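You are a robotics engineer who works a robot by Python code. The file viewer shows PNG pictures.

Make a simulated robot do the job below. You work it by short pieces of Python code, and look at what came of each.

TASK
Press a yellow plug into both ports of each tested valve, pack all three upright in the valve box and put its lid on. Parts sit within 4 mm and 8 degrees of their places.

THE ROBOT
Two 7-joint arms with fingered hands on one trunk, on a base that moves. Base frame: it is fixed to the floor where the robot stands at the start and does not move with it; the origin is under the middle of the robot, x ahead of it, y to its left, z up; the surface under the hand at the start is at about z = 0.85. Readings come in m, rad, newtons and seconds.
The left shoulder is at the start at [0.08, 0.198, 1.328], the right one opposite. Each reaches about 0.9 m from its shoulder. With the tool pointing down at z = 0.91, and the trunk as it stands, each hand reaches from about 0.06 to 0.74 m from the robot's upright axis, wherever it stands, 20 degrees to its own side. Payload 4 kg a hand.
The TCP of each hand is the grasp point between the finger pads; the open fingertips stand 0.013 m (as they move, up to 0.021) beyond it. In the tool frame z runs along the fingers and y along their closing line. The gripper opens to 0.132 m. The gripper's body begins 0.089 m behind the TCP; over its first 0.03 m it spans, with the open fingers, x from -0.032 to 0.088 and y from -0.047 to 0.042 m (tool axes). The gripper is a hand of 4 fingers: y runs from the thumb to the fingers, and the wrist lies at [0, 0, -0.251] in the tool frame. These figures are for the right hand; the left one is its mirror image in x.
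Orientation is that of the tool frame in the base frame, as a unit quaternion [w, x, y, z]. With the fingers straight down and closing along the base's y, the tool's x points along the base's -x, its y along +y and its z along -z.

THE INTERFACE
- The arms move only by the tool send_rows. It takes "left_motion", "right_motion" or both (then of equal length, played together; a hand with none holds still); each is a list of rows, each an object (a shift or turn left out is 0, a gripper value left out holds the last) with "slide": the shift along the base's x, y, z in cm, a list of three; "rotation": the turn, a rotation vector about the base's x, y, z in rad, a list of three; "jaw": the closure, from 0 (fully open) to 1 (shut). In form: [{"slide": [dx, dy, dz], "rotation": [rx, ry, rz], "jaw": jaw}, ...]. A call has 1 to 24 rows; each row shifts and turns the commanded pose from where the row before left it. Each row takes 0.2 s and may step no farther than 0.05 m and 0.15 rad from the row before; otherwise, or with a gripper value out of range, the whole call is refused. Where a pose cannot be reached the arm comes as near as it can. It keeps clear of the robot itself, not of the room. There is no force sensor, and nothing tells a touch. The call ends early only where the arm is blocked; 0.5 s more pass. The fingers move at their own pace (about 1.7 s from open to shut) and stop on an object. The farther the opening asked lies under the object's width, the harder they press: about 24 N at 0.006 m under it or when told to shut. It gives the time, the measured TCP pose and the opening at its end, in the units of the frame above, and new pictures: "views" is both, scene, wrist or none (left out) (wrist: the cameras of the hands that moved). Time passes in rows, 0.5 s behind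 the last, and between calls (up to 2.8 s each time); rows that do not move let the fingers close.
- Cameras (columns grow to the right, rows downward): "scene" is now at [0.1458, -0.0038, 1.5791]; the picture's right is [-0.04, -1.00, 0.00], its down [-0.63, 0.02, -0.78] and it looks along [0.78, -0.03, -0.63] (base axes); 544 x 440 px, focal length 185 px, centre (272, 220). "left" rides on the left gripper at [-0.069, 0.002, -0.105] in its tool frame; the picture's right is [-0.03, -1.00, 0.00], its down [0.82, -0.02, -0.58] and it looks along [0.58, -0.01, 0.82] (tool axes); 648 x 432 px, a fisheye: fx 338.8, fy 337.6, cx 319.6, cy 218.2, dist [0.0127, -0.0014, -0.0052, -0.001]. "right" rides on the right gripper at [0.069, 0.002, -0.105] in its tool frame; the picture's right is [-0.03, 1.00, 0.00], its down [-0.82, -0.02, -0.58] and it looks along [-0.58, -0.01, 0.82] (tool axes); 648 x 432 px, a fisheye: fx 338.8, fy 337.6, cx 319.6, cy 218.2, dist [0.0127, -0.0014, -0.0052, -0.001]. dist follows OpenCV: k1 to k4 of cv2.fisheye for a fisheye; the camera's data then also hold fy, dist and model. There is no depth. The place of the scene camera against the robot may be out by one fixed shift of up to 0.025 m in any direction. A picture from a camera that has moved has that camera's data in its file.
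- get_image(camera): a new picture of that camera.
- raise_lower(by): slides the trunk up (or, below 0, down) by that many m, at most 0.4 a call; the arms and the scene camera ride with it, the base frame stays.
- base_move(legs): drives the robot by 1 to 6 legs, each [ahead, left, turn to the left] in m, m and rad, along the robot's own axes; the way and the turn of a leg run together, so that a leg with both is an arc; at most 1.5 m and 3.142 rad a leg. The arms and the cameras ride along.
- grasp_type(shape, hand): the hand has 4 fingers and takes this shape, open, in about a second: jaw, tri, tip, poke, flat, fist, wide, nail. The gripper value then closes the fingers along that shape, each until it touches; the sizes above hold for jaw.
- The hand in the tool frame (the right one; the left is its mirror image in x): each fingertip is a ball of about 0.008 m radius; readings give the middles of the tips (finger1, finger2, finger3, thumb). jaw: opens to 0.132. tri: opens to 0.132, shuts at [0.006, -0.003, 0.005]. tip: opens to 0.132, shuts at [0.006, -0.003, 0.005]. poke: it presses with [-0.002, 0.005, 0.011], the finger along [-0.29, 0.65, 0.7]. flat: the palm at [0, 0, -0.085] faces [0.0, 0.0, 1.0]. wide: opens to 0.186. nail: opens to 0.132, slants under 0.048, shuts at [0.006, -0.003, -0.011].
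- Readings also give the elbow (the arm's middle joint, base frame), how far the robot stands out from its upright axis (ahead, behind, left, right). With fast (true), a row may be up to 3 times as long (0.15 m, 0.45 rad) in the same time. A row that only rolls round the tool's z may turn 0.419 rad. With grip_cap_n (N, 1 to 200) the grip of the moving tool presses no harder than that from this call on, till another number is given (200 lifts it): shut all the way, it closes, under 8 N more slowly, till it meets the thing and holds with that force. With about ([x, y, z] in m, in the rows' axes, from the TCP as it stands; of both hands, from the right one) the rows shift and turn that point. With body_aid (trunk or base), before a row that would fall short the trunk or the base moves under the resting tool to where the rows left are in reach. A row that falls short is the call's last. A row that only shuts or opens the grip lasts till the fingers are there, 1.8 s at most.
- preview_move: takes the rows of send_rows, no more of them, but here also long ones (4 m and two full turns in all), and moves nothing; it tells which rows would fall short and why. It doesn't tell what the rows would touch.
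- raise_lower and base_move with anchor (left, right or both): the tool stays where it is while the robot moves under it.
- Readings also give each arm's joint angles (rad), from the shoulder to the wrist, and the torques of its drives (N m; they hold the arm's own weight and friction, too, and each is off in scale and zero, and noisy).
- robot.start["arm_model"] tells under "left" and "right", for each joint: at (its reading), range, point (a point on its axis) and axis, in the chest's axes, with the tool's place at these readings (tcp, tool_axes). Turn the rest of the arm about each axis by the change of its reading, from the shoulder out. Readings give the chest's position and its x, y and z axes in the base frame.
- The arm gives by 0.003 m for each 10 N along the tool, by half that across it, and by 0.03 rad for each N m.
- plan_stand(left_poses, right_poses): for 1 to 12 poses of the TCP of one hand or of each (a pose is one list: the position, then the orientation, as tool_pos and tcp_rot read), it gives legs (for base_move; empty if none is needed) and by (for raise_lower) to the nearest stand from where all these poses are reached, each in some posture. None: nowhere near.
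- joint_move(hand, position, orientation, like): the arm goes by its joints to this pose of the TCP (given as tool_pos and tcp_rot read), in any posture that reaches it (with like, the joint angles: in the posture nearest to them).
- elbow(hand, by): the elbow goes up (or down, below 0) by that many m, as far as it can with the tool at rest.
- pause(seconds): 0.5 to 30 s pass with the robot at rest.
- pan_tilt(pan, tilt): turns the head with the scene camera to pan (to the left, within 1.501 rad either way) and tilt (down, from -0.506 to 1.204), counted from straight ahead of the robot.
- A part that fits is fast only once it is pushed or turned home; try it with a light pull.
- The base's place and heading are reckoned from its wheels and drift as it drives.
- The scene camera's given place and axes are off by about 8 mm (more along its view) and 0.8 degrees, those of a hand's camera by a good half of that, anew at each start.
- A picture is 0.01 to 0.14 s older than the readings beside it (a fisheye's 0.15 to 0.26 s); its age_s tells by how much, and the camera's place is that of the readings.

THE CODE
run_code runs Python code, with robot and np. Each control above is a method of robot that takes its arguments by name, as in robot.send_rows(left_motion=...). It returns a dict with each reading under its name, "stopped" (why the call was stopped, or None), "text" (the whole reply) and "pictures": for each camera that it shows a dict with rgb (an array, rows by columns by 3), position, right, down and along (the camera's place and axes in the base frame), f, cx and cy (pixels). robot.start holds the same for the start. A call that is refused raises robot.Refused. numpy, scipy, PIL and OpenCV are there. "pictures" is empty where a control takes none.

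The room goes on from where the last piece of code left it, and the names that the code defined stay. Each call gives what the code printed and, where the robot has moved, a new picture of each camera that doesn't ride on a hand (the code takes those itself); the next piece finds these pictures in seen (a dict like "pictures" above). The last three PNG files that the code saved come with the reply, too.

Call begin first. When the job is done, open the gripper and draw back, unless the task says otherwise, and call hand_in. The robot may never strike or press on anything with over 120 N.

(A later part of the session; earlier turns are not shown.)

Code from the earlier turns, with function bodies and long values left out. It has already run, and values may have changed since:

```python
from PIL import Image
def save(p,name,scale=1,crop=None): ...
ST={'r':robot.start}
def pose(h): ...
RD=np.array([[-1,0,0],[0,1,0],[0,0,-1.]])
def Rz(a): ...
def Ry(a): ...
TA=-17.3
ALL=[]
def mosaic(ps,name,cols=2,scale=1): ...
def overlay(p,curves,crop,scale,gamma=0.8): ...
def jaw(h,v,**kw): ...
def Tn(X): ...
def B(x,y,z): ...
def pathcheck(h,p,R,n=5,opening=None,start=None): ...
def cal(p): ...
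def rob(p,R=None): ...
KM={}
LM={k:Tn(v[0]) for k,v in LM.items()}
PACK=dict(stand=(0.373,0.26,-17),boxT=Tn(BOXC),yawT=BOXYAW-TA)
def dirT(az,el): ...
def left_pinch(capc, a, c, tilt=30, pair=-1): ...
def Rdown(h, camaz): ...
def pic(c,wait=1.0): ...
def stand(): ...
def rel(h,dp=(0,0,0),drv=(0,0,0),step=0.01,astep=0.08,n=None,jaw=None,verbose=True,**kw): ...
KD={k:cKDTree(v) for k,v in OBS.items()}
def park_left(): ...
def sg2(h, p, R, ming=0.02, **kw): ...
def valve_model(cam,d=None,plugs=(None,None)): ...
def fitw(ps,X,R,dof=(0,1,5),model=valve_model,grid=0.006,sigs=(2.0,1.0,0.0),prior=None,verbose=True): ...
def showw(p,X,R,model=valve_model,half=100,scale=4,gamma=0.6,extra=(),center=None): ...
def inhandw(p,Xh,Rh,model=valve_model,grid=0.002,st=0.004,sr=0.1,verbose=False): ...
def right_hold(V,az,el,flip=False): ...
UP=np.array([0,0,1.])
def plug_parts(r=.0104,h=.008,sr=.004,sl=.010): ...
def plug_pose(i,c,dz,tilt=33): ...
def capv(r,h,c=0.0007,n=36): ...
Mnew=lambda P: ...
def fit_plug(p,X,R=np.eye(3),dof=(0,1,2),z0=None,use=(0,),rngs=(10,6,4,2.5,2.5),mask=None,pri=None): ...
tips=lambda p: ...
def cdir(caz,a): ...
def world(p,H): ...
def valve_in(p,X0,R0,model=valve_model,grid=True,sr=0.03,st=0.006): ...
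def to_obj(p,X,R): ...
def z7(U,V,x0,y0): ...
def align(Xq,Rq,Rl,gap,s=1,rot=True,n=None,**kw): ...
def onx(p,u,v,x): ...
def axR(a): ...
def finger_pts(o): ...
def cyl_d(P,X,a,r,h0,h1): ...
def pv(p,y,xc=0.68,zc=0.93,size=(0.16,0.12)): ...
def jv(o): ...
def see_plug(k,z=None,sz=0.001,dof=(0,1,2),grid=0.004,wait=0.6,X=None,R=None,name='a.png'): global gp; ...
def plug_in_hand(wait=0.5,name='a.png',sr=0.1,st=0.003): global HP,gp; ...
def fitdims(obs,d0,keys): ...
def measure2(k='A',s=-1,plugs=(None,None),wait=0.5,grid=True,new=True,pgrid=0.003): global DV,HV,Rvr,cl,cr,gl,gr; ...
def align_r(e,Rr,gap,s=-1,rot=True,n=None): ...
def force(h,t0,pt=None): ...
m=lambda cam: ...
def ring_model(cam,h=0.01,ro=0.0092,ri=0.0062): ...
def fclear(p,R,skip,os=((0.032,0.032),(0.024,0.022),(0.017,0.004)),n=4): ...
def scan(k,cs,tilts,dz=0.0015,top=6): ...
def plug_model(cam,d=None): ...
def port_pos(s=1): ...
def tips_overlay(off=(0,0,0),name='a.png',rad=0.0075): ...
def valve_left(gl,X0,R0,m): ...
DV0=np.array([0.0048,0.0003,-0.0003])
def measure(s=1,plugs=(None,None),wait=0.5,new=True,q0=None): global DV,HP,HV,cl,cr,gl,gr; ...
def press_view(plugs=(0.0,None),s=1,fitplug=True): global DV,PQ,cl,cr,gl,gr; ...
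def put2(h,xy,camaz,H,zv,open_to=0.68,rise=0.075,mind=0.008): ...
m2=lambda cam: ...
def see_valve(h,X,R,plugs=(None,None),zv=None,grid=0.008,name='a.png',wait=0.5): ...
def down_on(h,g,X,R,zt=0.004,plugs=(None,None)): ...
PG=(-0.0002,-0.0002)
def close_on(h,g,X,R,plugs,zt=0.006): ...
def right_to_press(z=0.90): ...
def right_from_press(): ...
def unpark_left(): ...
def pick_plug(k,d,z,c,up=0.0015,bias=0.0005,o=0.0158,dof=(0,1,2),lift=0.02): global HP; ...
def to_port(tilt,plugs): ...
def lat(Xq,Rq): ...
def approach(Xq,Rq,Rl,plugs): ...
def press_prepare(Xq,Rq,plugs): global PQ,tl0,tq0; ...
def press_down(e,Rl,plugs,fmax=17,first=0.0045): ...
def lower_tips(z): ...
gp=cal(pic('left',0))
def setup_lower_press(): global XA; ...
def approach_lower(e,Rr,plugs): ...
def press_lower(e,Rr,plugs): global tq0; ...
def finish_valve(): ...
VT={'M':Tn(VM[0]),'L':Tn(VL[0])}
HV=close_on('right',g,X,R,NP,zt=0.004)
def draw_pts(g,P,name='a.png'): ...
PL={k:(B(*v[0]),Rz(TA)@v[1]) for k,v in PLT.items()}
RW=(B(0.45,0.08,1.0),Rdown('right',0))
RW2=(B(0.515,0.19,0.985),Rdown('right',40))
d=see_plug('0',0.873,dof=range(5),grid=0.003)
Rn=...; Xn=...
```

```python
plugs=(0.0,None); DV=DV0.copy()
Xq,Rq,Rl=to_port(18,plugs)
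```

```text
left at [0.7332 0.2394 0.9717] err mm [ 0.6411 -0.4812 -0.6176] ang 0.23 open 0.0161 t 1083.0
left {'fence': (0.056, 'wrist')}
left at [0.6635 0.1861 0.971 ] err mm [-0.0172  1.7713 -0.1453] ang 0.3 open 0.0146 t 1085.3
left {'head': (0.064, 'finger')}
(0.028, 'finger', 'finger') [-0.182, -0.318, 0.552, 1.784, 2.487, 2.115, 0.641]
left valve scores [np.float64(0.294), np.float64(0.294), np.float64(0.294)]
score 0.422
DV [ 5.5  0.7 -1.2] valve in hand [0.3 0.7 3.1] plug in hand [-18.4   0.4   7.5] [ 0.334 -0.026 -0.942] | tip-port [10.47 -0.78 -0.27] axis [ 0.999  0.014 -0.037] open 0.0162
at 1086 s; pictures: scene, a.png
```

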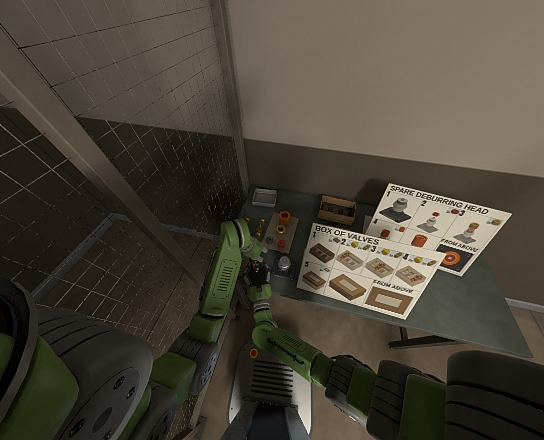

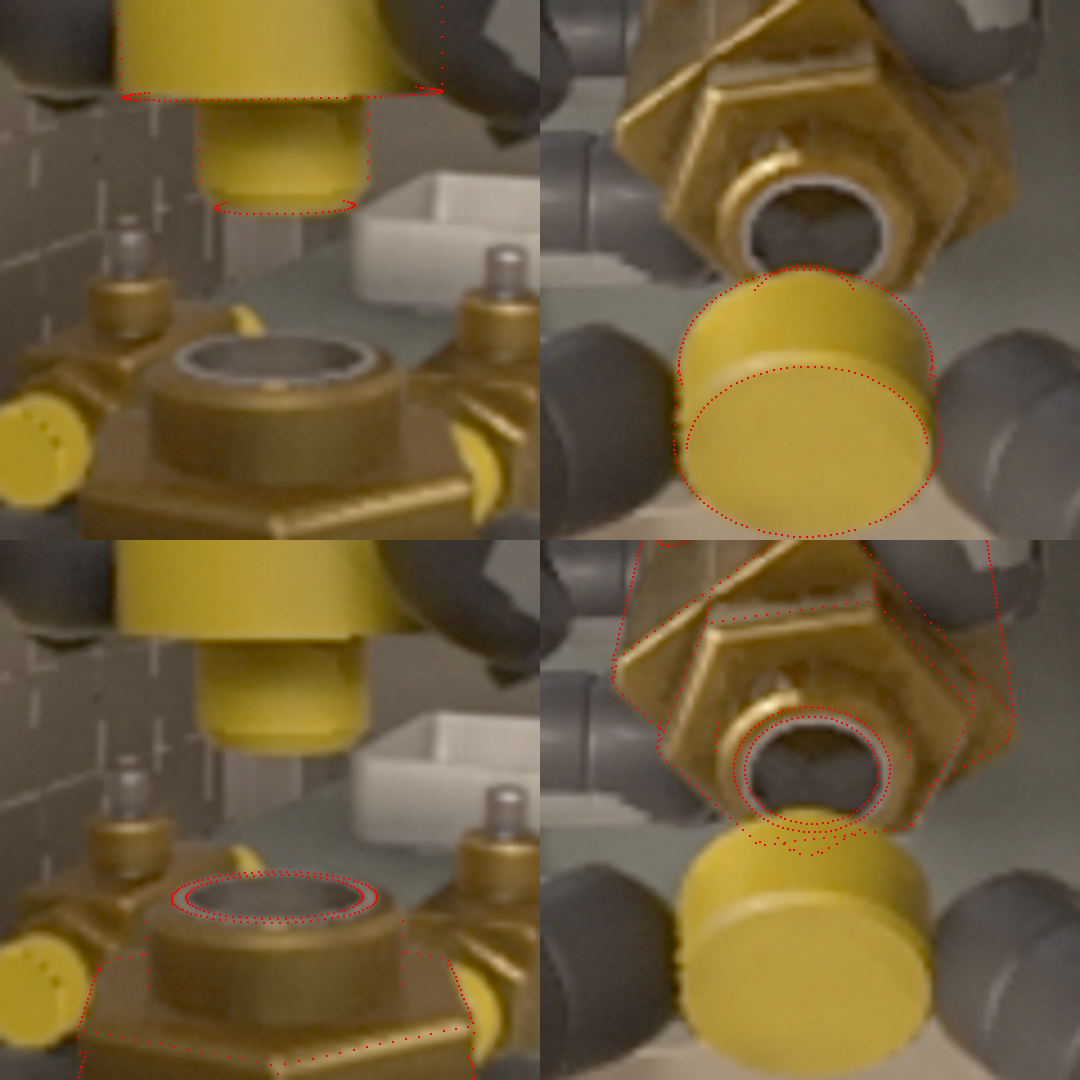

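```python
Xq,Rq,Rl=approach(Xq,Rq,Rl,plugs)
```

```text
left valve scores [np.float64(0.257), np.float64(0.256), np.float64(0.256)]
score 0.392
DV [3.7 1.9 0.3] valve in hand [0.3 0.7 3.1] plug in hand [-19.2   0.5   5. ] [ 0.335 -0.034 -0.942] | tip-port [ 4.85 -0.41  0.98] axis [ 1.     0.002 -0.005] open 0.0162
left valve scores [np.float64(0.269), np.float64(0.269), np.float64(0.269)]
score 0.4
DV [ 5.6  1.6 -1.1] valve in hand [0.3 0.7 3.1] plug in hand [-18.4   0.5   7.2] [ 0.328 -0.026 -0.944] | tip-port [ 1.42 -0.15 -0.78] axis [1.    0.003 0.004] open 0.0162
left valve scores [np.float64(0.259), np.float64(0.259), np.float64(0.257)]
score 0.399
DV [ 4.   2.1 -1.3] valve in hand [0.3 0.7 3.1] plug in hand [-18.5   0.5   6.8] [ 0.324 -0.025 -0.946] | tip-port [ 1.67  0.46 -0.04] axis [1.    0.002 0.006] open 0.0162
at 1090 s; pictures: scene, a.png
```

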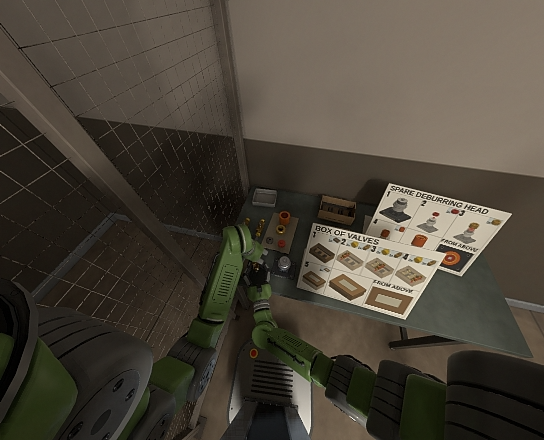

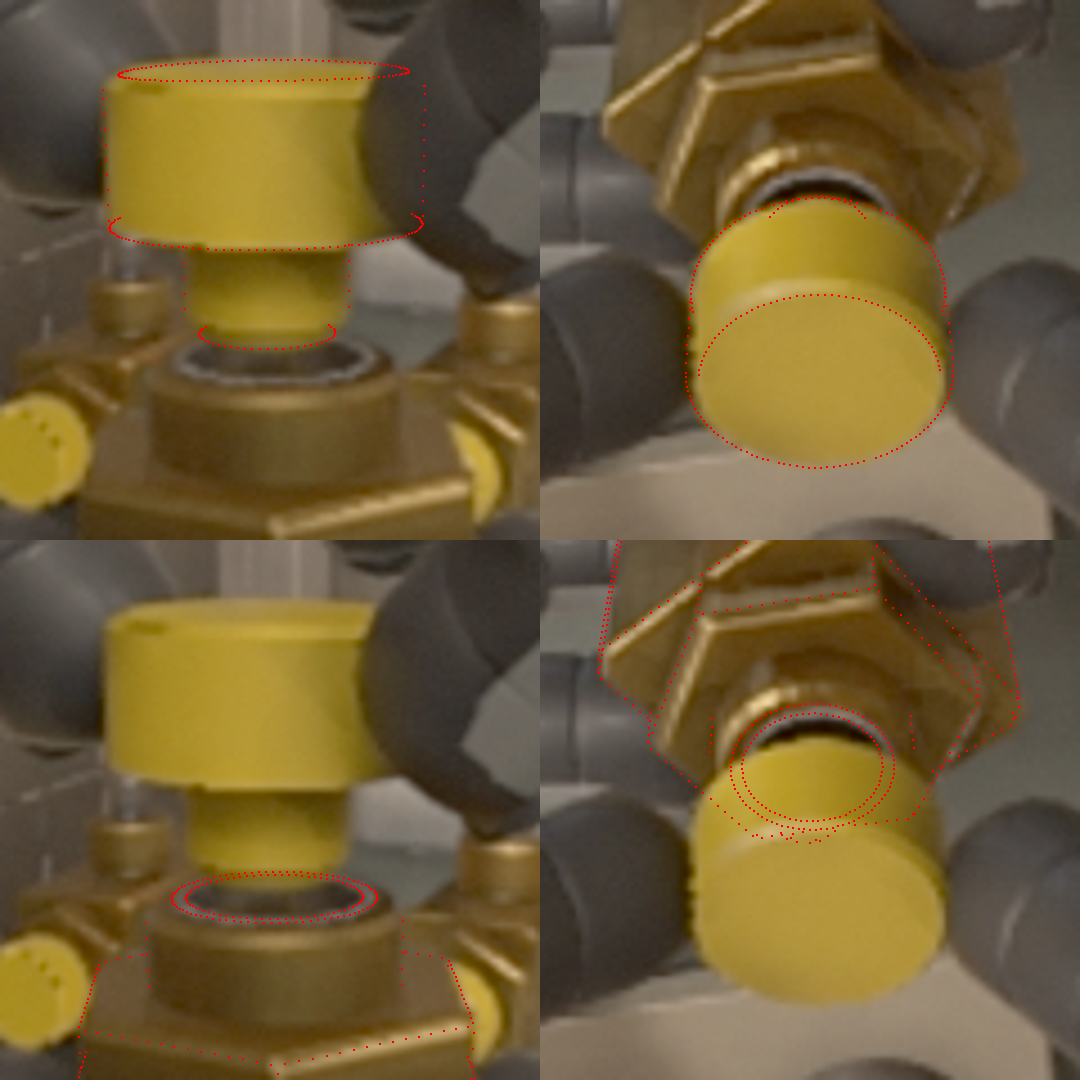

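```python
rel('left',Rl@np.array([-0.0035,-0.0003,0]),n=3); Xq,Rq,Rl=measure(1,plugs,fix=True)
```

```text
left T [0.5765 0.3645 0.9601] moved-cmd mm [-0.  -0.2  1.2] open 0.0162 t 1090.8
left valve scores [np.float64(0.255), np.float64(0.255), np.float64(0.252)]
score 0.387
DV [ 5.1  0.7 -2.4] valve in hand [0.3 0.7 3.1] plug in hand [-18.    0.1   7.1] [ 0.312 -0.001 -0.95 ] | tip-port [-0.61 -0.16 -1.  ] axis [ 1.    -0.006  0.031] open 0.0166
at 1091 s; pictures: scene, a.png
```

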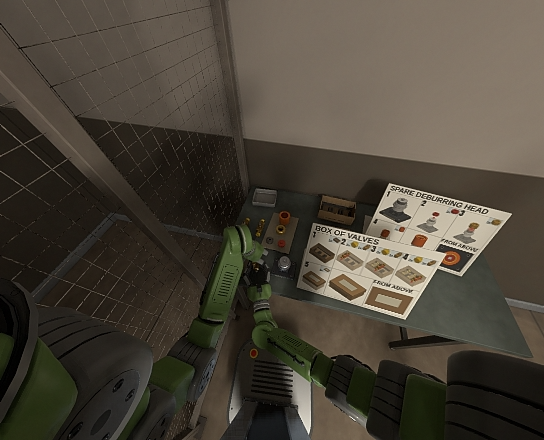

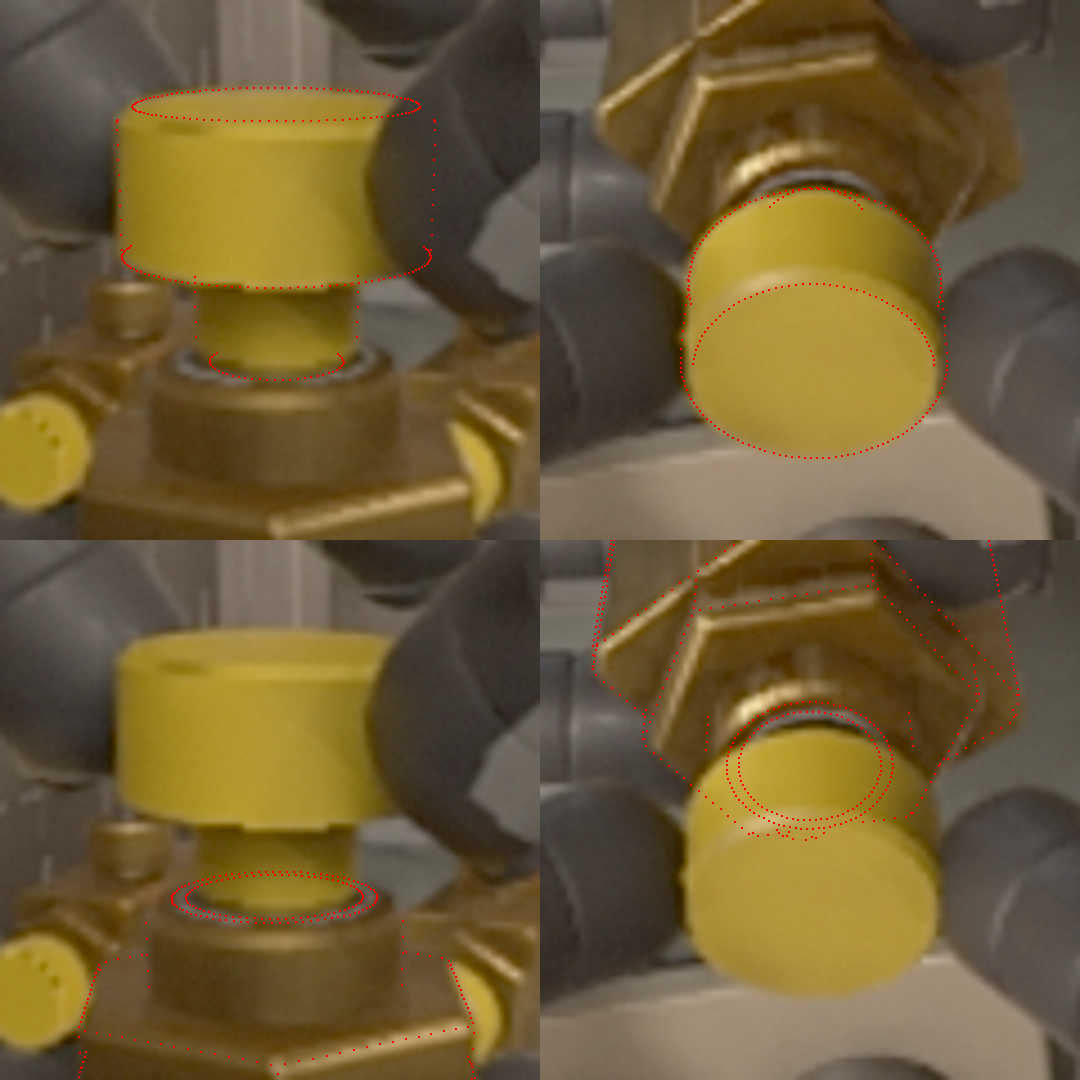

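```python
rel('left',Rl@np.array([-0.0015,0.0001,0.0007]),n=2); Xq,Rq,Rl=measure(1,plugs,fix=True)
```

```text
left T [0.5761 0.3649 0.9581] moved-cmd mm [ 0.4  0.5 -0.4] open 0.0165 t 1092.2
left valve scores [np.float64(0.254), np.float64(0.254), np.float64(0.254)]
score 0.371
DV [ 5.6  1.5 -1.4] valve in hand [0.3 0.7 3.1] plug in hand [-18.    0.1   6.2] [ 0.29   0.023 -0.957] | tip-port [-1.85 -0.14 -0.89] axis [ 0.998 -0.01   0.063] open 0.0146
at 1093 s; pictures: scene, a.png
```

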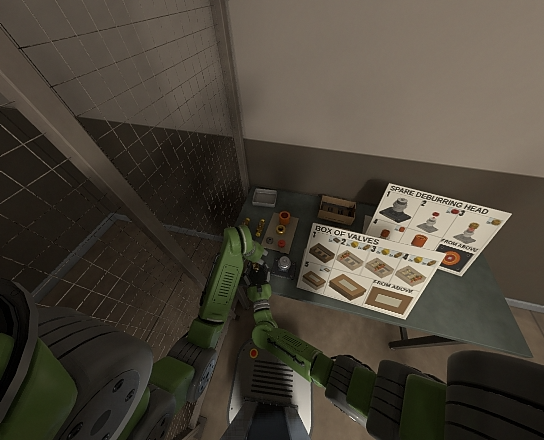

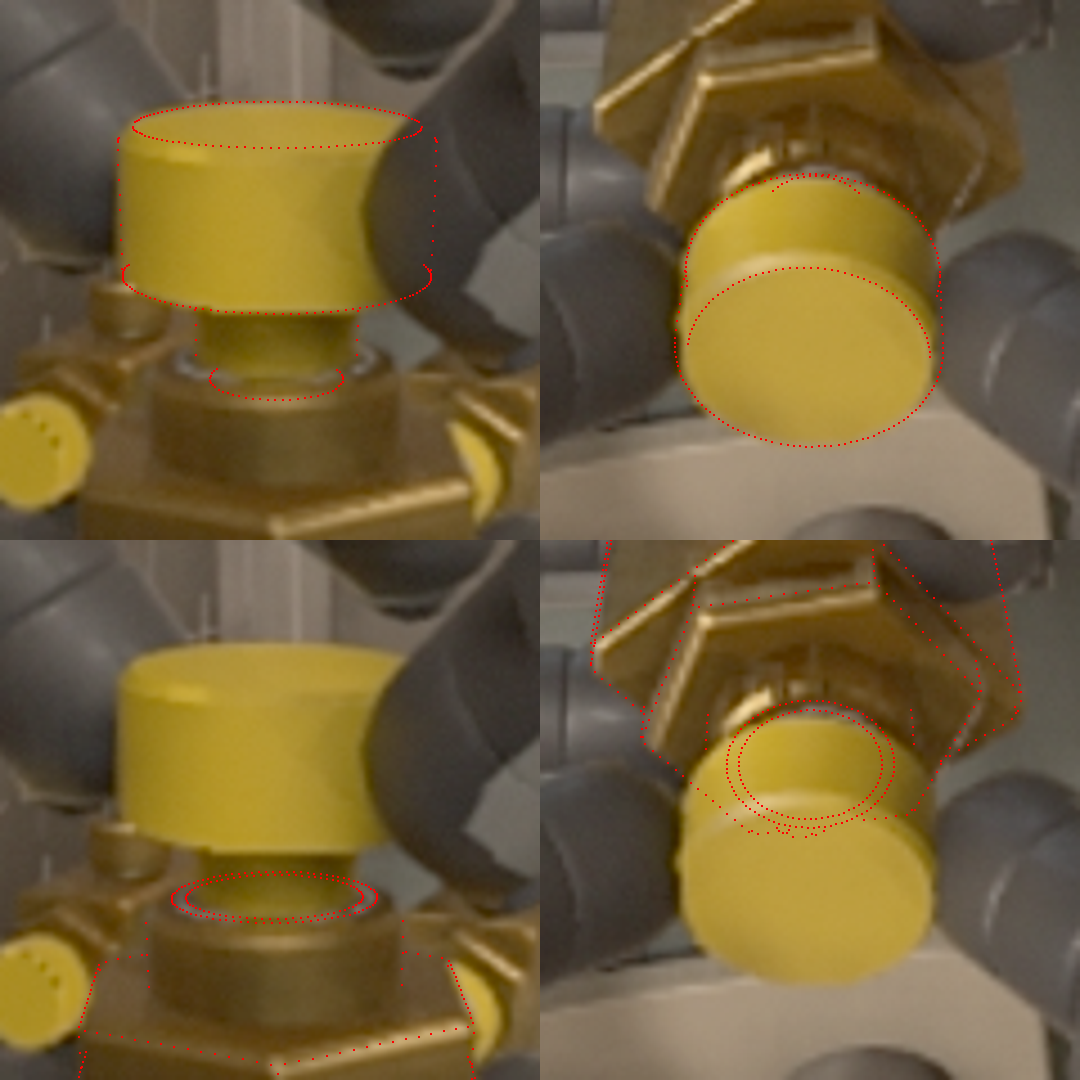

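```python
jaw('left',jv(0.032)); Xq,Rq,Rl=measure(1,plugs,fix=True)
```

```text
left jaw 0.7575757575757576 open 0.031 [[-0.0171, 0.0237, 0.0053], [0.0172, 0.0231, 0.0044], [0.0183, -0.0226, 0.0053], [-0.0181, -0.0238, 0.0053]]
left valve scores [np.float64(0.252), np.float64(0.252), np.float64(0.252)]
score 0.409
DV [ 5.4  1.9 -1.3] valve in hand [0.3 0.7 3.1] plug in hand [-17.7   0.1   5.5] [ 0.292  0.011 -0.956] | tip-port [-1.94 -0.14 -0.68] axis [ 0.998 -0.001  0.056] open 0.0309
at 1095 s; pictures: scene, a.png
```

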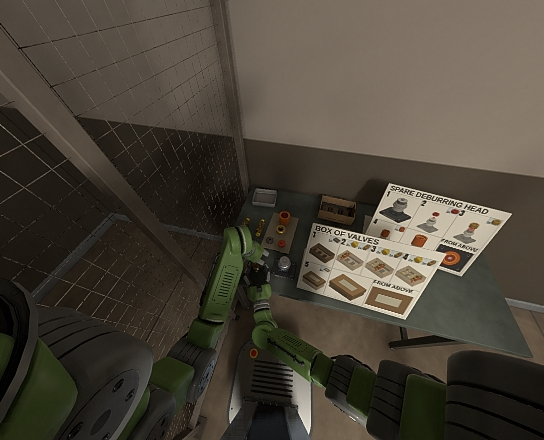

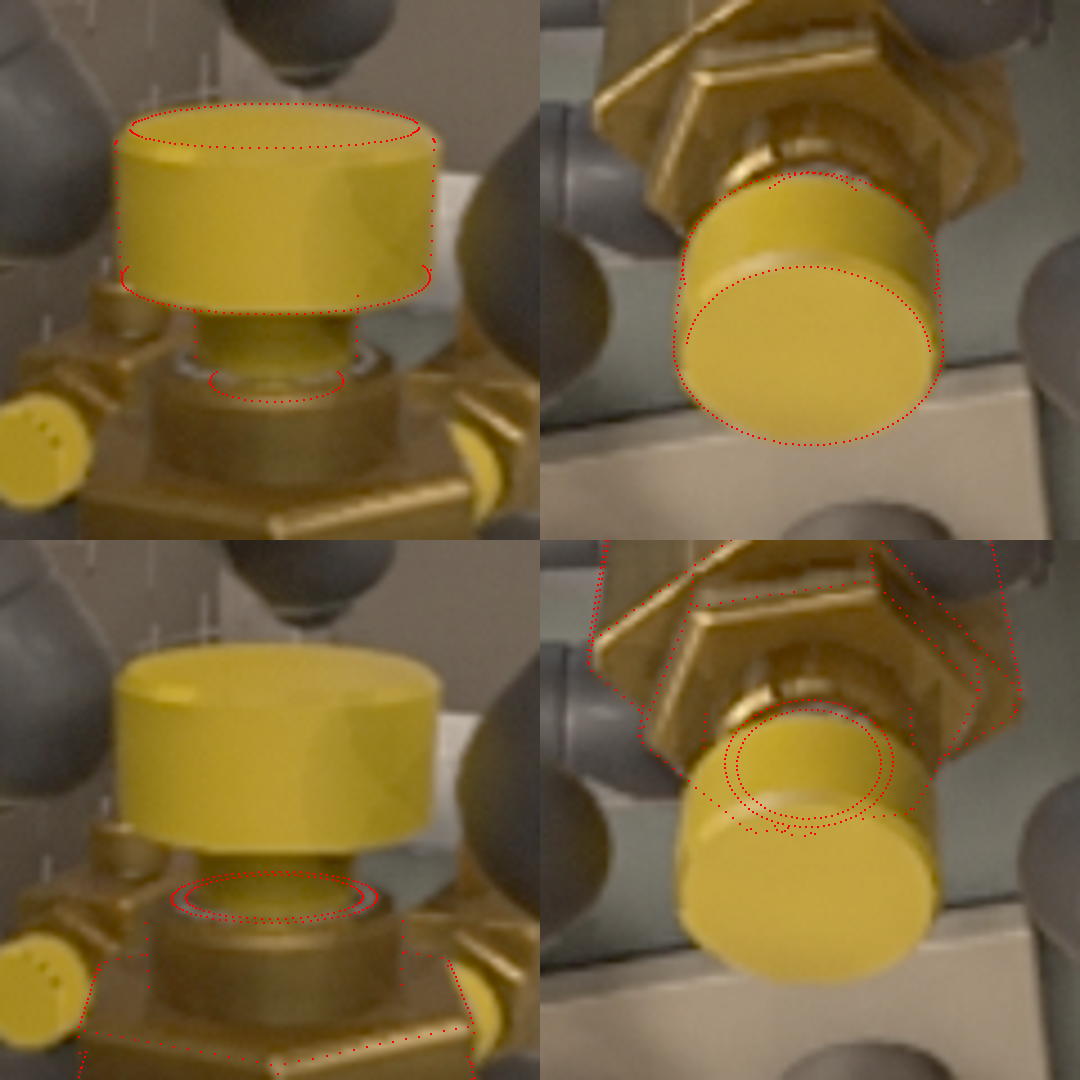

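```python
e,Rl=press_prepare(Xq,Rq,plugs)
```

```text
left T [0.576  0.3655 0.9841] moved-cmd mm [0.3 0.3 0.3] open 0.0309 t 1095.9
left jaw 1.0 open 0.0 [[-0.0179, 0.0052, 0.0061], [0.0174, 0.0047, 0.0036], [0.0175, -0.0043, 0.0048], [-0.0176, -0.005, 0.0047]]
left at [0.6637 0.1846 0.9815] err mm [ 0.4581 -1.6892 -0.4264] ang 0.13 open 0.0 t 1098.8
left {'head': (0.073, 'finger')}
left valve scores [np.float64(0.328), np.float64(0.328), np.float64(0.328)]
DV [ 3.9  1.6 -1.2] tips-top [21.   0.7 -0.7] gap mm 6.05 axis [ 0.998 -0.013  0.061] F [-0.6  0.3  0.7]
left T [0.5783 0.3636 0.9724] moved-cmd mm [ 0.3 -0.2  0.3] open 0.0 t 1100.3
left valve scores [np.float64(0.303), np.float64(0.303), np.float64(0.303)]
DV [ 4.8  2.7 -0.7] tips-top [11.9 -0.3 -0.5] gap mm 5.69 axis [ 0.999 -0.014  0.049] F [-0.3  0.3  0.5]
at 1101 s; pictures: scene, a.png
```

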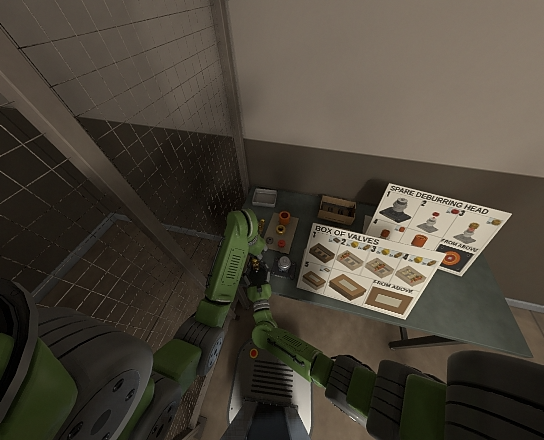

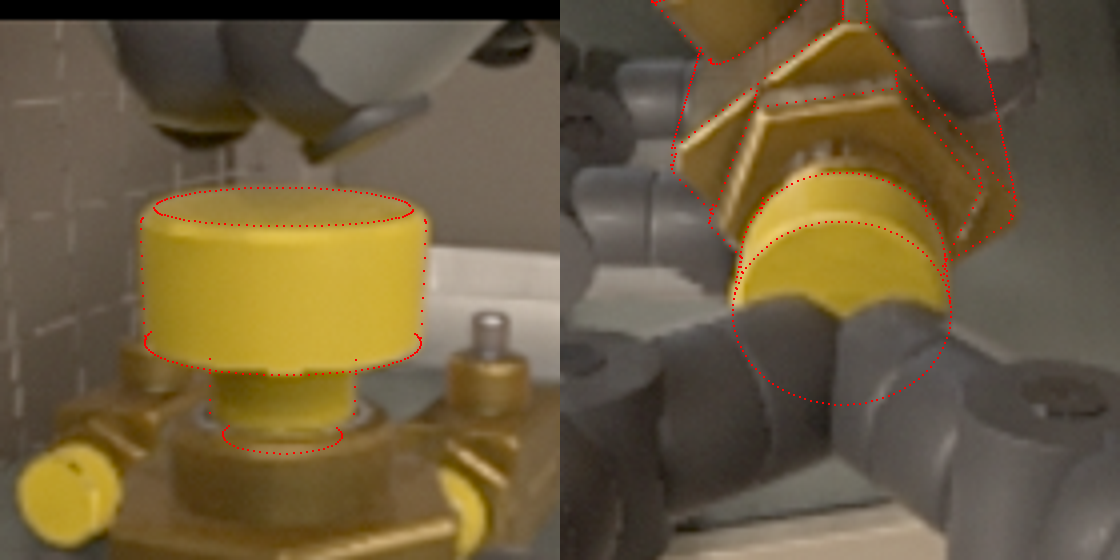

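```python
e,Rl=press_down(e,Rl,plugs)
```

```text
left valve scores [np.float64(0.289), np.float64(0.289), np.float64(0.289)]
DV [ 4.2  1.6 -2.7] tips-top [10.1 -0.9 -0.2] gap mm 5.22 axis [0.996 0.025 0.083] F [-1.5  0.4  2.8]
left valve scores [np.float64(0.289), np.float64(0.289), np.float64(0.289)]
DV [ 4.7  2.3 -2.4] tips-top [10.5 -0.9 -0.3] gap mm 3.57 axis [0.996 0.004 0.085] F [-2.3  0.3  5.9]
left valve scores [np.float64(0.296), np.float64(0.296), np.float64(0.296)]
DV [ 5.   0.7 -2.4] tips-top [ 9.7 -0.9 -0.8] gap mm 1.36 axis [ 0.999 -0.017  0.037] F [-0.8 -0.2  5.2]
left valve scores [np.float64(0.305), np.float64(0.305), np.float64(0.305)]
DV [ 4.9  1.6 -0.3] tips-top [ 8.1 -1.5 -1.2] gap mm -0.71 axis [ 1.    -0.016  0.004] F [-1.6 -0.1  6.9]
left valve scores [np.float64(0.29), np.float64(0.29), np.float64(0.29)]
DV [4.7 1.7 0.2] tips-top [ 7.4 -1.7 -1.3] gap mm -0.81 axis [ 1.     0.002 -0.016] F [-1.7 -1.1 12.6]
left valve scores [np.float64(0.3), np.float64(0.3), np.float64(0.3)]
DV [4.7 1.9 0.8] tips-top [ 6.7 -1.9 -1.4] gap mm -0.85 axis [ 1.     0.006 -0.02 ] F [-2.9 -0.8 18.4]
at 1110 s; pictures: scene, a.png, b.png
```

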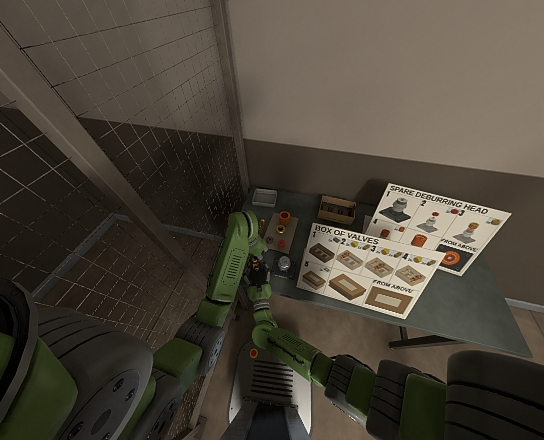

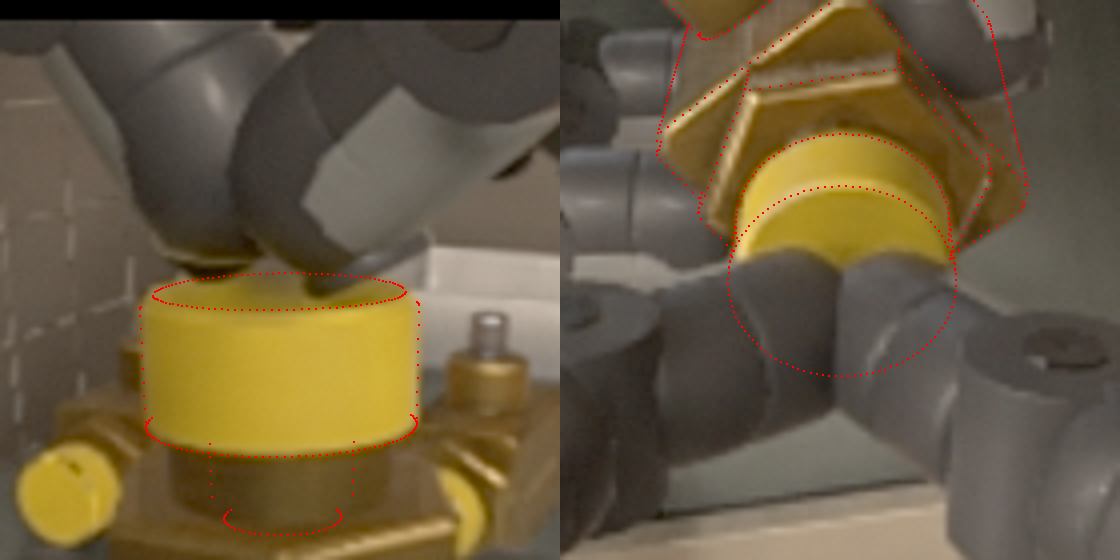

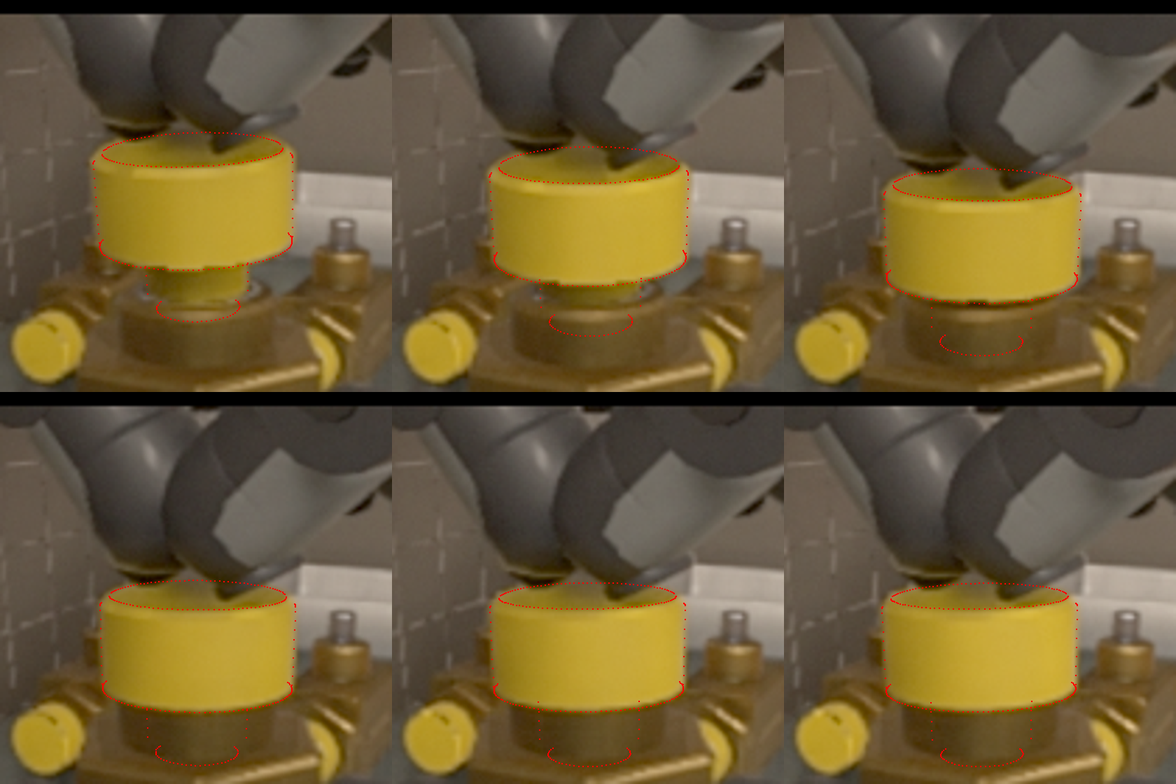

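```python
rel('left',[0,0,0.012],n=4); rel('left',[0,0,0.035],step=0.01)
del PL['0']
r=sg2('left',*left_pinch(B(0.62,0.46,1.01),UP,dirT(160,0),5),step=0.02,ming=0.012)
if r is not None:
    park_left()
    rel('right',[0,0,0.010],n=4)
    r=right_from_press()
    g=cal(pic('right',0.5)); Xv,Rv=world(g,HV); mosaic([showw(g,Xv,Rv,lambda cam:valve_model(cam,None,PG),200,2.5 if False else 2)],'a.png',1)
```

```text
left T [0.5799 0.3633 0.9642] moved-cmd mm [-0.4  0.4 -7.3] open 0.0 t 1110.9
left T [0.5771 0.3644 1.0007] moved-cmd mm [-2.4  1.9  1.5] open 0.0 t 1112.2
left at [0.7485 0.2518 1.0152] err mm [ 3.4749 -1.8721 -1.3498] ang 0.25 open 0.0 t 1113.9
left {'fence': (0.069, 'wrist')}
left at [0.7079 0.2611 1.1219] err mm [-1.077   0.7509  1.9   ] ang 0.23 open 0.0 t 1115.5
left {'fence': (0.078, 'wrist')}
left at [0.7904 0.2454 1.2989] err mm [ 1.943  -1.4236 -1.1   ] ang 0.08 open 0.0 t 1117.0
left {'fence': (0.075, 'wrist')}
right T [0.5552 0.3663 0.9047] moved-cmd mm [-1.4  0.9 -1.5] open 0.0251 t 1118.3
right T [0.5572 0.3674 0.9514] moved-cmd mm [2.2 0.4 1.4] open 0.0251 t 1119.8
right at [0.6551 0.1848 0.9665] err mm [-1.6075  1.4498  0.2063] ang 0.19 open 0.0251 t 1121.7
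right {'head': (0.036, 'finger')}
right at [0.6589 0.1822 0.9657] err mm [ 1.2112 -1.1146 -1.8402] ang 0.29 open 0.0249 t 1123.6
right {'head': (0.047, 'finger')}
right at [0.6577 0.1836 0.9656] err mm [-1.6495 -0.4272  2.4945] ang 0.17 open 0.0249 t 1125.7
right {'head': (0.057, 'finger')}
at 1126 s; pictures: scene, a.png
```

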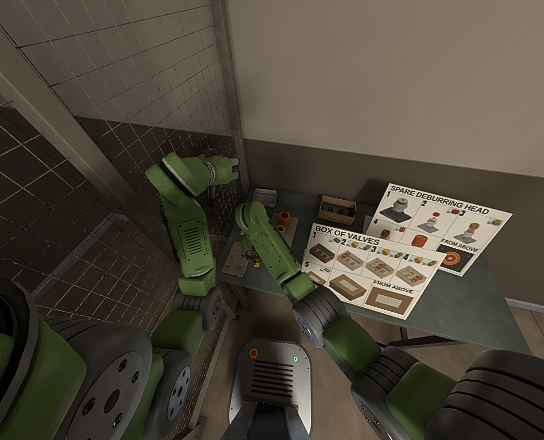

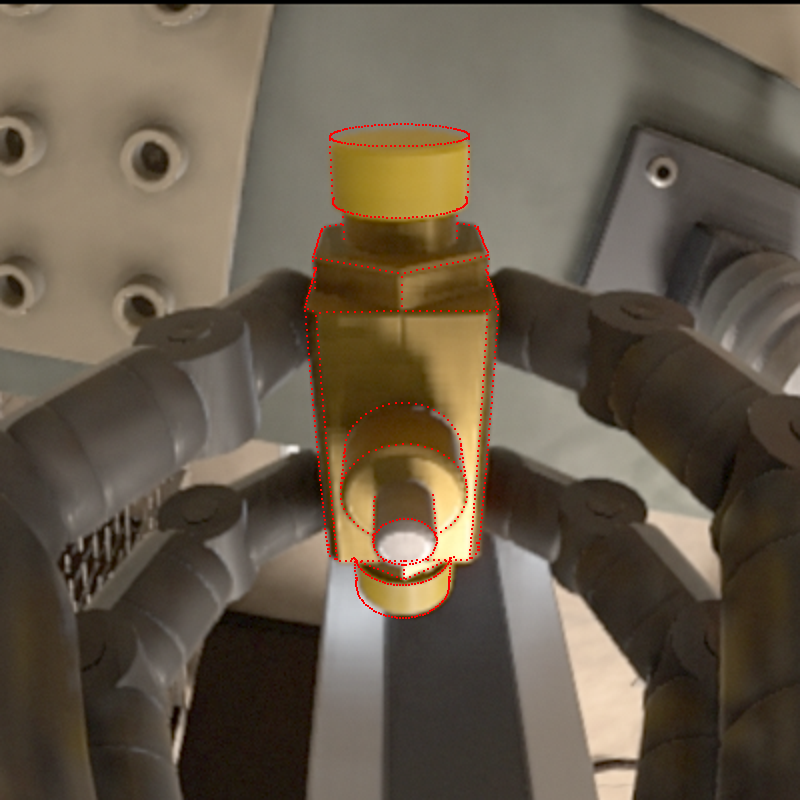

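```python
V=put2('right',(0.575,0.362),0,HV,0.870)
g,X,R=see_valve('right',V[0],Rz(TA),PG); VT['R']=Tn(X); print(VT)
```

```text
right at [0.6597 0.1825 0.9068] err mm [ 0.1754 -1.5915 -1.3011] ang 0.62 open 0.0249 t 1127.5
right {'head': (0.031, 'finger')}
right at [0.6602 0.1858 0.8784] err mm [ 0.6754  1.7085 -0.7011] ang 0.32 open 0.0249 t 1128.8
right {'head': (0.032, 'finger')}
 z 0.8733 [-0.5 -2.1  1.4]
 z 0.8723 [ 0.1 -1.   0.6]
 z 0.8706 [-0.6 -1.2  2.5]
 z 0.8703 [ 0.9 -1.2  6.9]
right jaw 0.68 open 0.0433 [[0.0172, 0.0285, 0.0049], [-0.0184, 0.0287, 0.0054], [-0.0177, -0.0294, 0.0054], [0.0189, -0.0278, 0.0046]]
right T [0.5747 0.3644 0.946 ] moved-cmd mm [-0.3 -0.2  0.9] open 0.0436 t 1135.4
score 0.404
valve T [0.5746 0.3656 0.8711] az 0.5 in tool [-0.9  0.2 75.6]
{'M': array([0.7661, 0.4138, 0.8655]), 'L': array([0.7542, 0.4928, 0.8657]), 'R': array([0.5746, 0.3656, 0.8711])}
at 1136 s; pictures: scene, a.png
```

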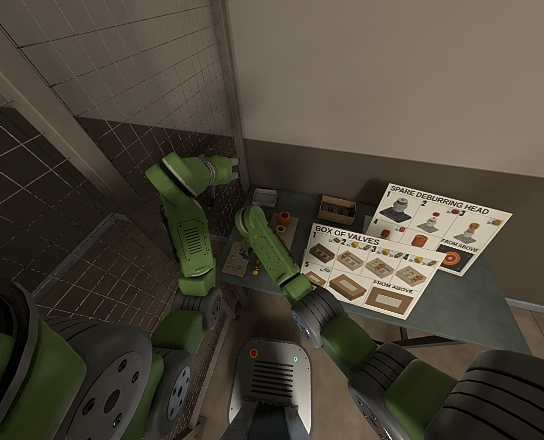

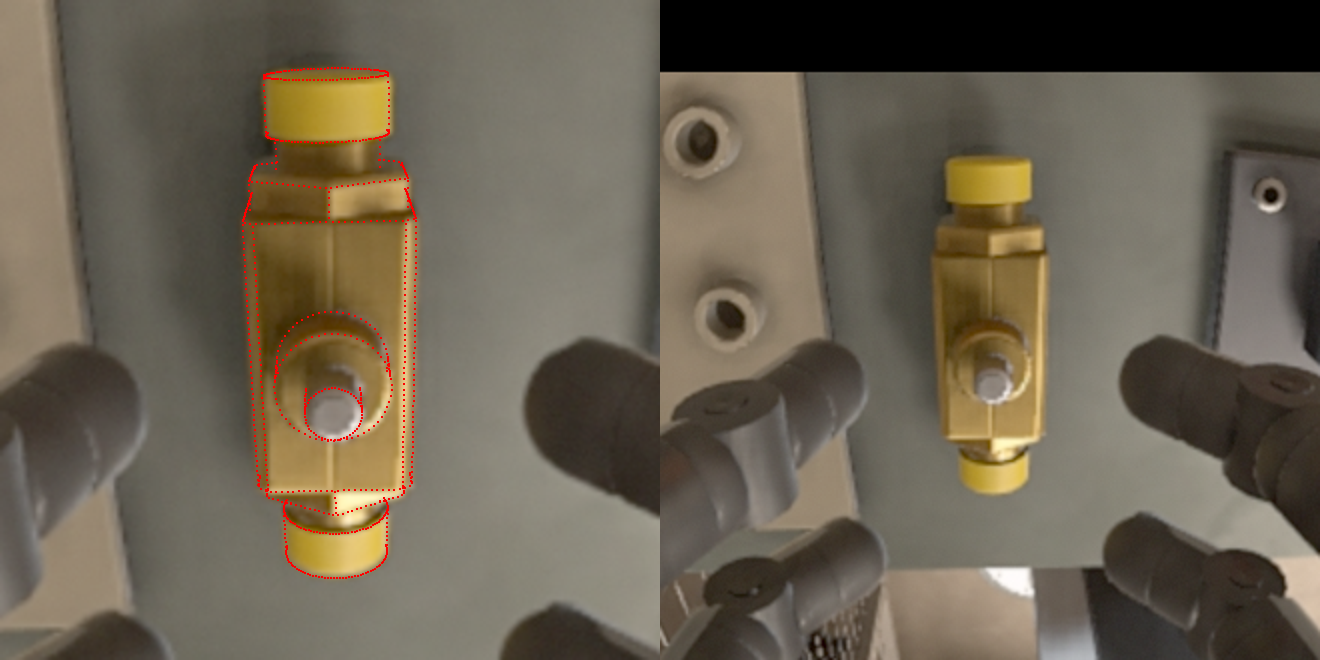

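```python
r=sg2('right',B(0.54,0.33,1.0),pose('right')[1],step=0.02)
if r is not None: r=sg2('right',B(0.47,0.22,1.0),pose('right')[1],step=0.03)
print(RW,RW2,PACK, ST['r']['right_joint angles'], ST['r']['left_joint angles'], stand())
print(KD.keys(), LM)
```

```text
right at [0.6188 0.163  1.0007] err mm [1.9167 0.2149 0.7   ] ang 0.41 open 0.0436 t 1137.1
right {'head': (0.054, 'finger')}
right at [0.5176 0.0765 0.999 ] err mm [-0.5029 -1.1826 -1.    ] ang 0.11 open 0.0436 t 1138.6
right {'sheet1': (0.073, 'cam')}
(array([ 0.4585, -0.0506,  1.    ]), array([[ 0.9574, -0.2887,  0.    ],
       [-0.2887, -0.9574,  0.    ],
       [ 0.    ,  0.    , -1.    ]])) (array([0.5525, 0.036 , 0.985 ]), array([[ 0.919 ,  0.3942,  0.    ],
       [ 0.3942, -0.919 ,  0.    ],
       [ 0.    ,  0.    , -1.    ]])) {'stand': (0.373, 0.26, -17), 'boxT': array([0.9657, 0.049 , 0.854 ]), 'yawT': np.float64(-3.387679913310958)} [-0.628, -0.674, 1.183, 1.457, 2.105, 2.557, -1.831] [0.016, -0.065, 0.792, 2.025, 2.485, 2.112, 0.815] (np.float64(0.14025826278293288), np.float64(0.18846290811430547), np.float64(8.532236261600461))
dict_keys(['sheet1', 'sheet2', 'head', 'orange', 'ring']) {'red': array([0.7014, 0.2887, 0.8755]), 'gray': array([0.7037, 0.3484, 0.8769]), 'baseBL': array([0.7151, 0.172 , 0.8494]), 'boardFL': array([0.6681, 0.3827, 0.8573]), 'boardBR': array([0.8772, 0.2335, 0.8597]), 'pbBR': array([0.6646, 0.4146, 0.8581]), 'pbFR': array([0.5063, 0.4115, 0.857 ]), 'pbFL': array([0.5038, 0.5102, 0.8567]), 'boardFR': array([0.6631, 0.2414, 0.8557]), 'screwBL': array([0.6177, 0.2897, 0.8603]), 'screwFL': array([0.5598, 0.2893, 0.8618]), 'r0': array([0.5353, 0.4383, 0.867 ]), 'r1': array([0.5337, 0.4861, 0.867 ]), 'r2': array([0.5855, 0.4393, 0.867 ]), 'r3': array([0.5848, 0.4876, 0.867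 ]), 'r4': array([0.6355, 0.4406, 0.867 ]), 'r5': array([0.6344, 0.4885, 0.867 ])}
at 1139 s; pictures: scene
```

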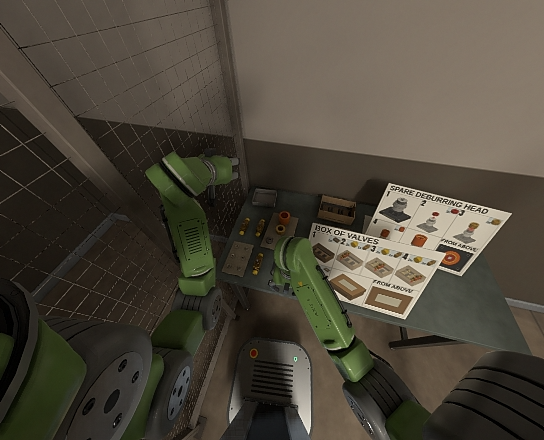

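```python
c=B(0.575,-0.03,0.995); res=[]
for p in ALL:
    if p['cam']=='scene': continue
    d=c-np.array(p['position']); ang=np.degrees(np.arccos(d@np.array(p['along'])/np.linalg.norm(d)))
    if ang<35 and Tn(np.array(p['position']))[0]<0.55: res.append((round(np.linalg.norm(d),3),round(ang),p['id'],p['cam']))
print(sorted(res)[:10])
ids=[r[2] for r in sorted(res)[:2]]
for i,nm in zip(ids,('a.png','b.png')): Image.fromarray(overlay(ALL[i],[],(0,0,648,432),2,0.7)).save(nm)
```

```text
[(np.float64(0.289), 4, 32, 'left'), (np.float64(0.292), 17, 37, 'left'), (np.float64(0.295), 18, 33, 'left'), (np.float64(0.334), 5, 36, 'left'), (np.float64(0.349), 16, 31, 'left'), (np.float64(0.369), 31, 34, 'left'), (np.float64(0.382), 8, 35, 'left'), (np.float64(0.444), 26, 30, 'left'), (np.float64(0.476), 34, 164, 'left')]
at 1139 s; pictures: a.png, b.png
```

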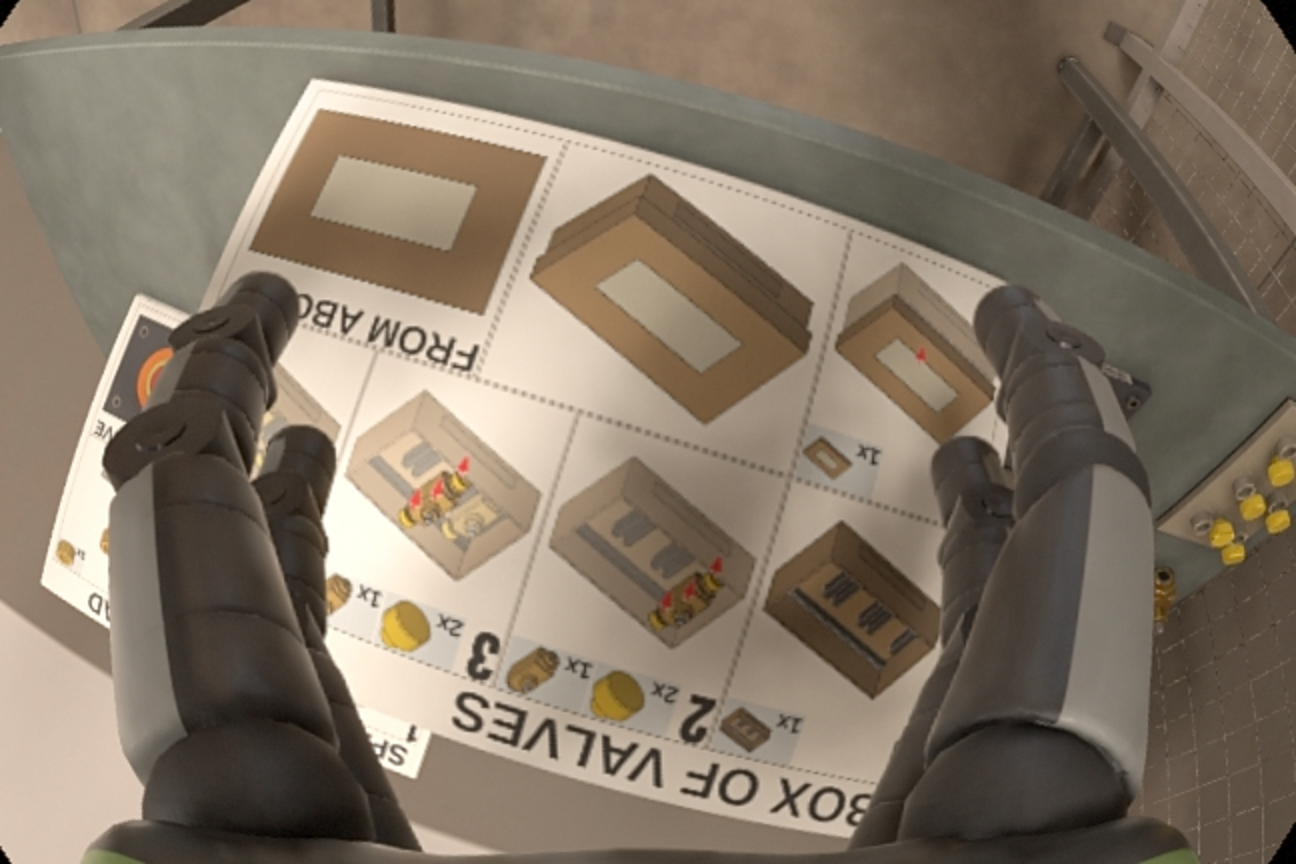

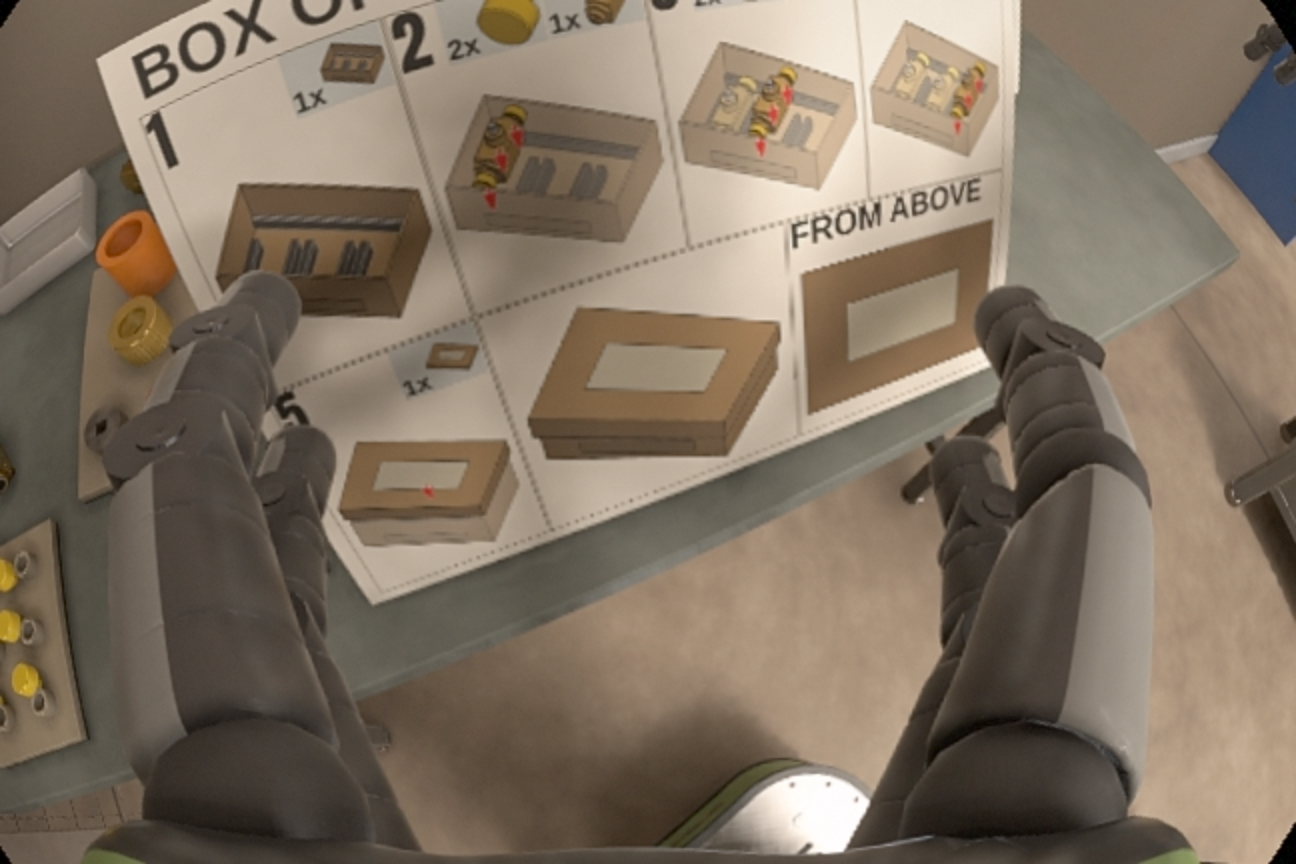

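```python
RP_=rob([0.05,-0.70,1.25],Rz(-90)@Ry(-40)@RD@Rz(185))
wps=[(B(0.40,0.10,1.02),Rdown('right',-15)),(B(0.37,-0.15,1.10),Rdown('right',-45)),(B(0.33,-0.38,1.18),Rz(TA-65)@Ry(-20)@RD@Rz(185)),RP_]
st=(*pose('right'),np.array(ST['r']['right_joint angles']))
for p,R in wps:
    w,q,e=pathcheck('right',p,R,n=8,start=st); print(q.round(2),round(e,5),{k:v for k,v in w.items() if v[0]<0.1}); st=(p,R,q)
print(KM['right'][7], KM['left'][7])
```

```text
[-0.42 -1.14  1.16  1.95  2.1   2.57 -1.79] 0.0 {'sheet1': (0.073, 'cam'), 'head': (0.091, 'finger')}
[ 1.04 -1.15  1.28  2.03  1.84  2.86 -2.98] 0.02577 {}
[ 1.57 -0.56  1.55  1.38  2.03  2.77 -2.92] 1e-05 {}
[ 1.65 -0.06  1.08  1.57  2.26  2.44 -2.47] 0.0 {}
[[-1.8675  1.8675]
 [-1.1519  2.1642]
 [-0.4538  1.6581]
 [ 0.0349  2.5656]
 [-2.8623  2.8623]
 [-2.8623  2.8623]
 [-3.002   3.002 ]] [[-1.8675  1.8675]
 [-1.1519  2.1642]
 [-0.4538  1.6581]
 [ 0.0349  2.5656]
 [-2.8623  2.8623]
 [-2.8623  2.8623]
 [-3.002   3.002 ]]
at 1139 s; pictures: none, as the robot has not moved
```

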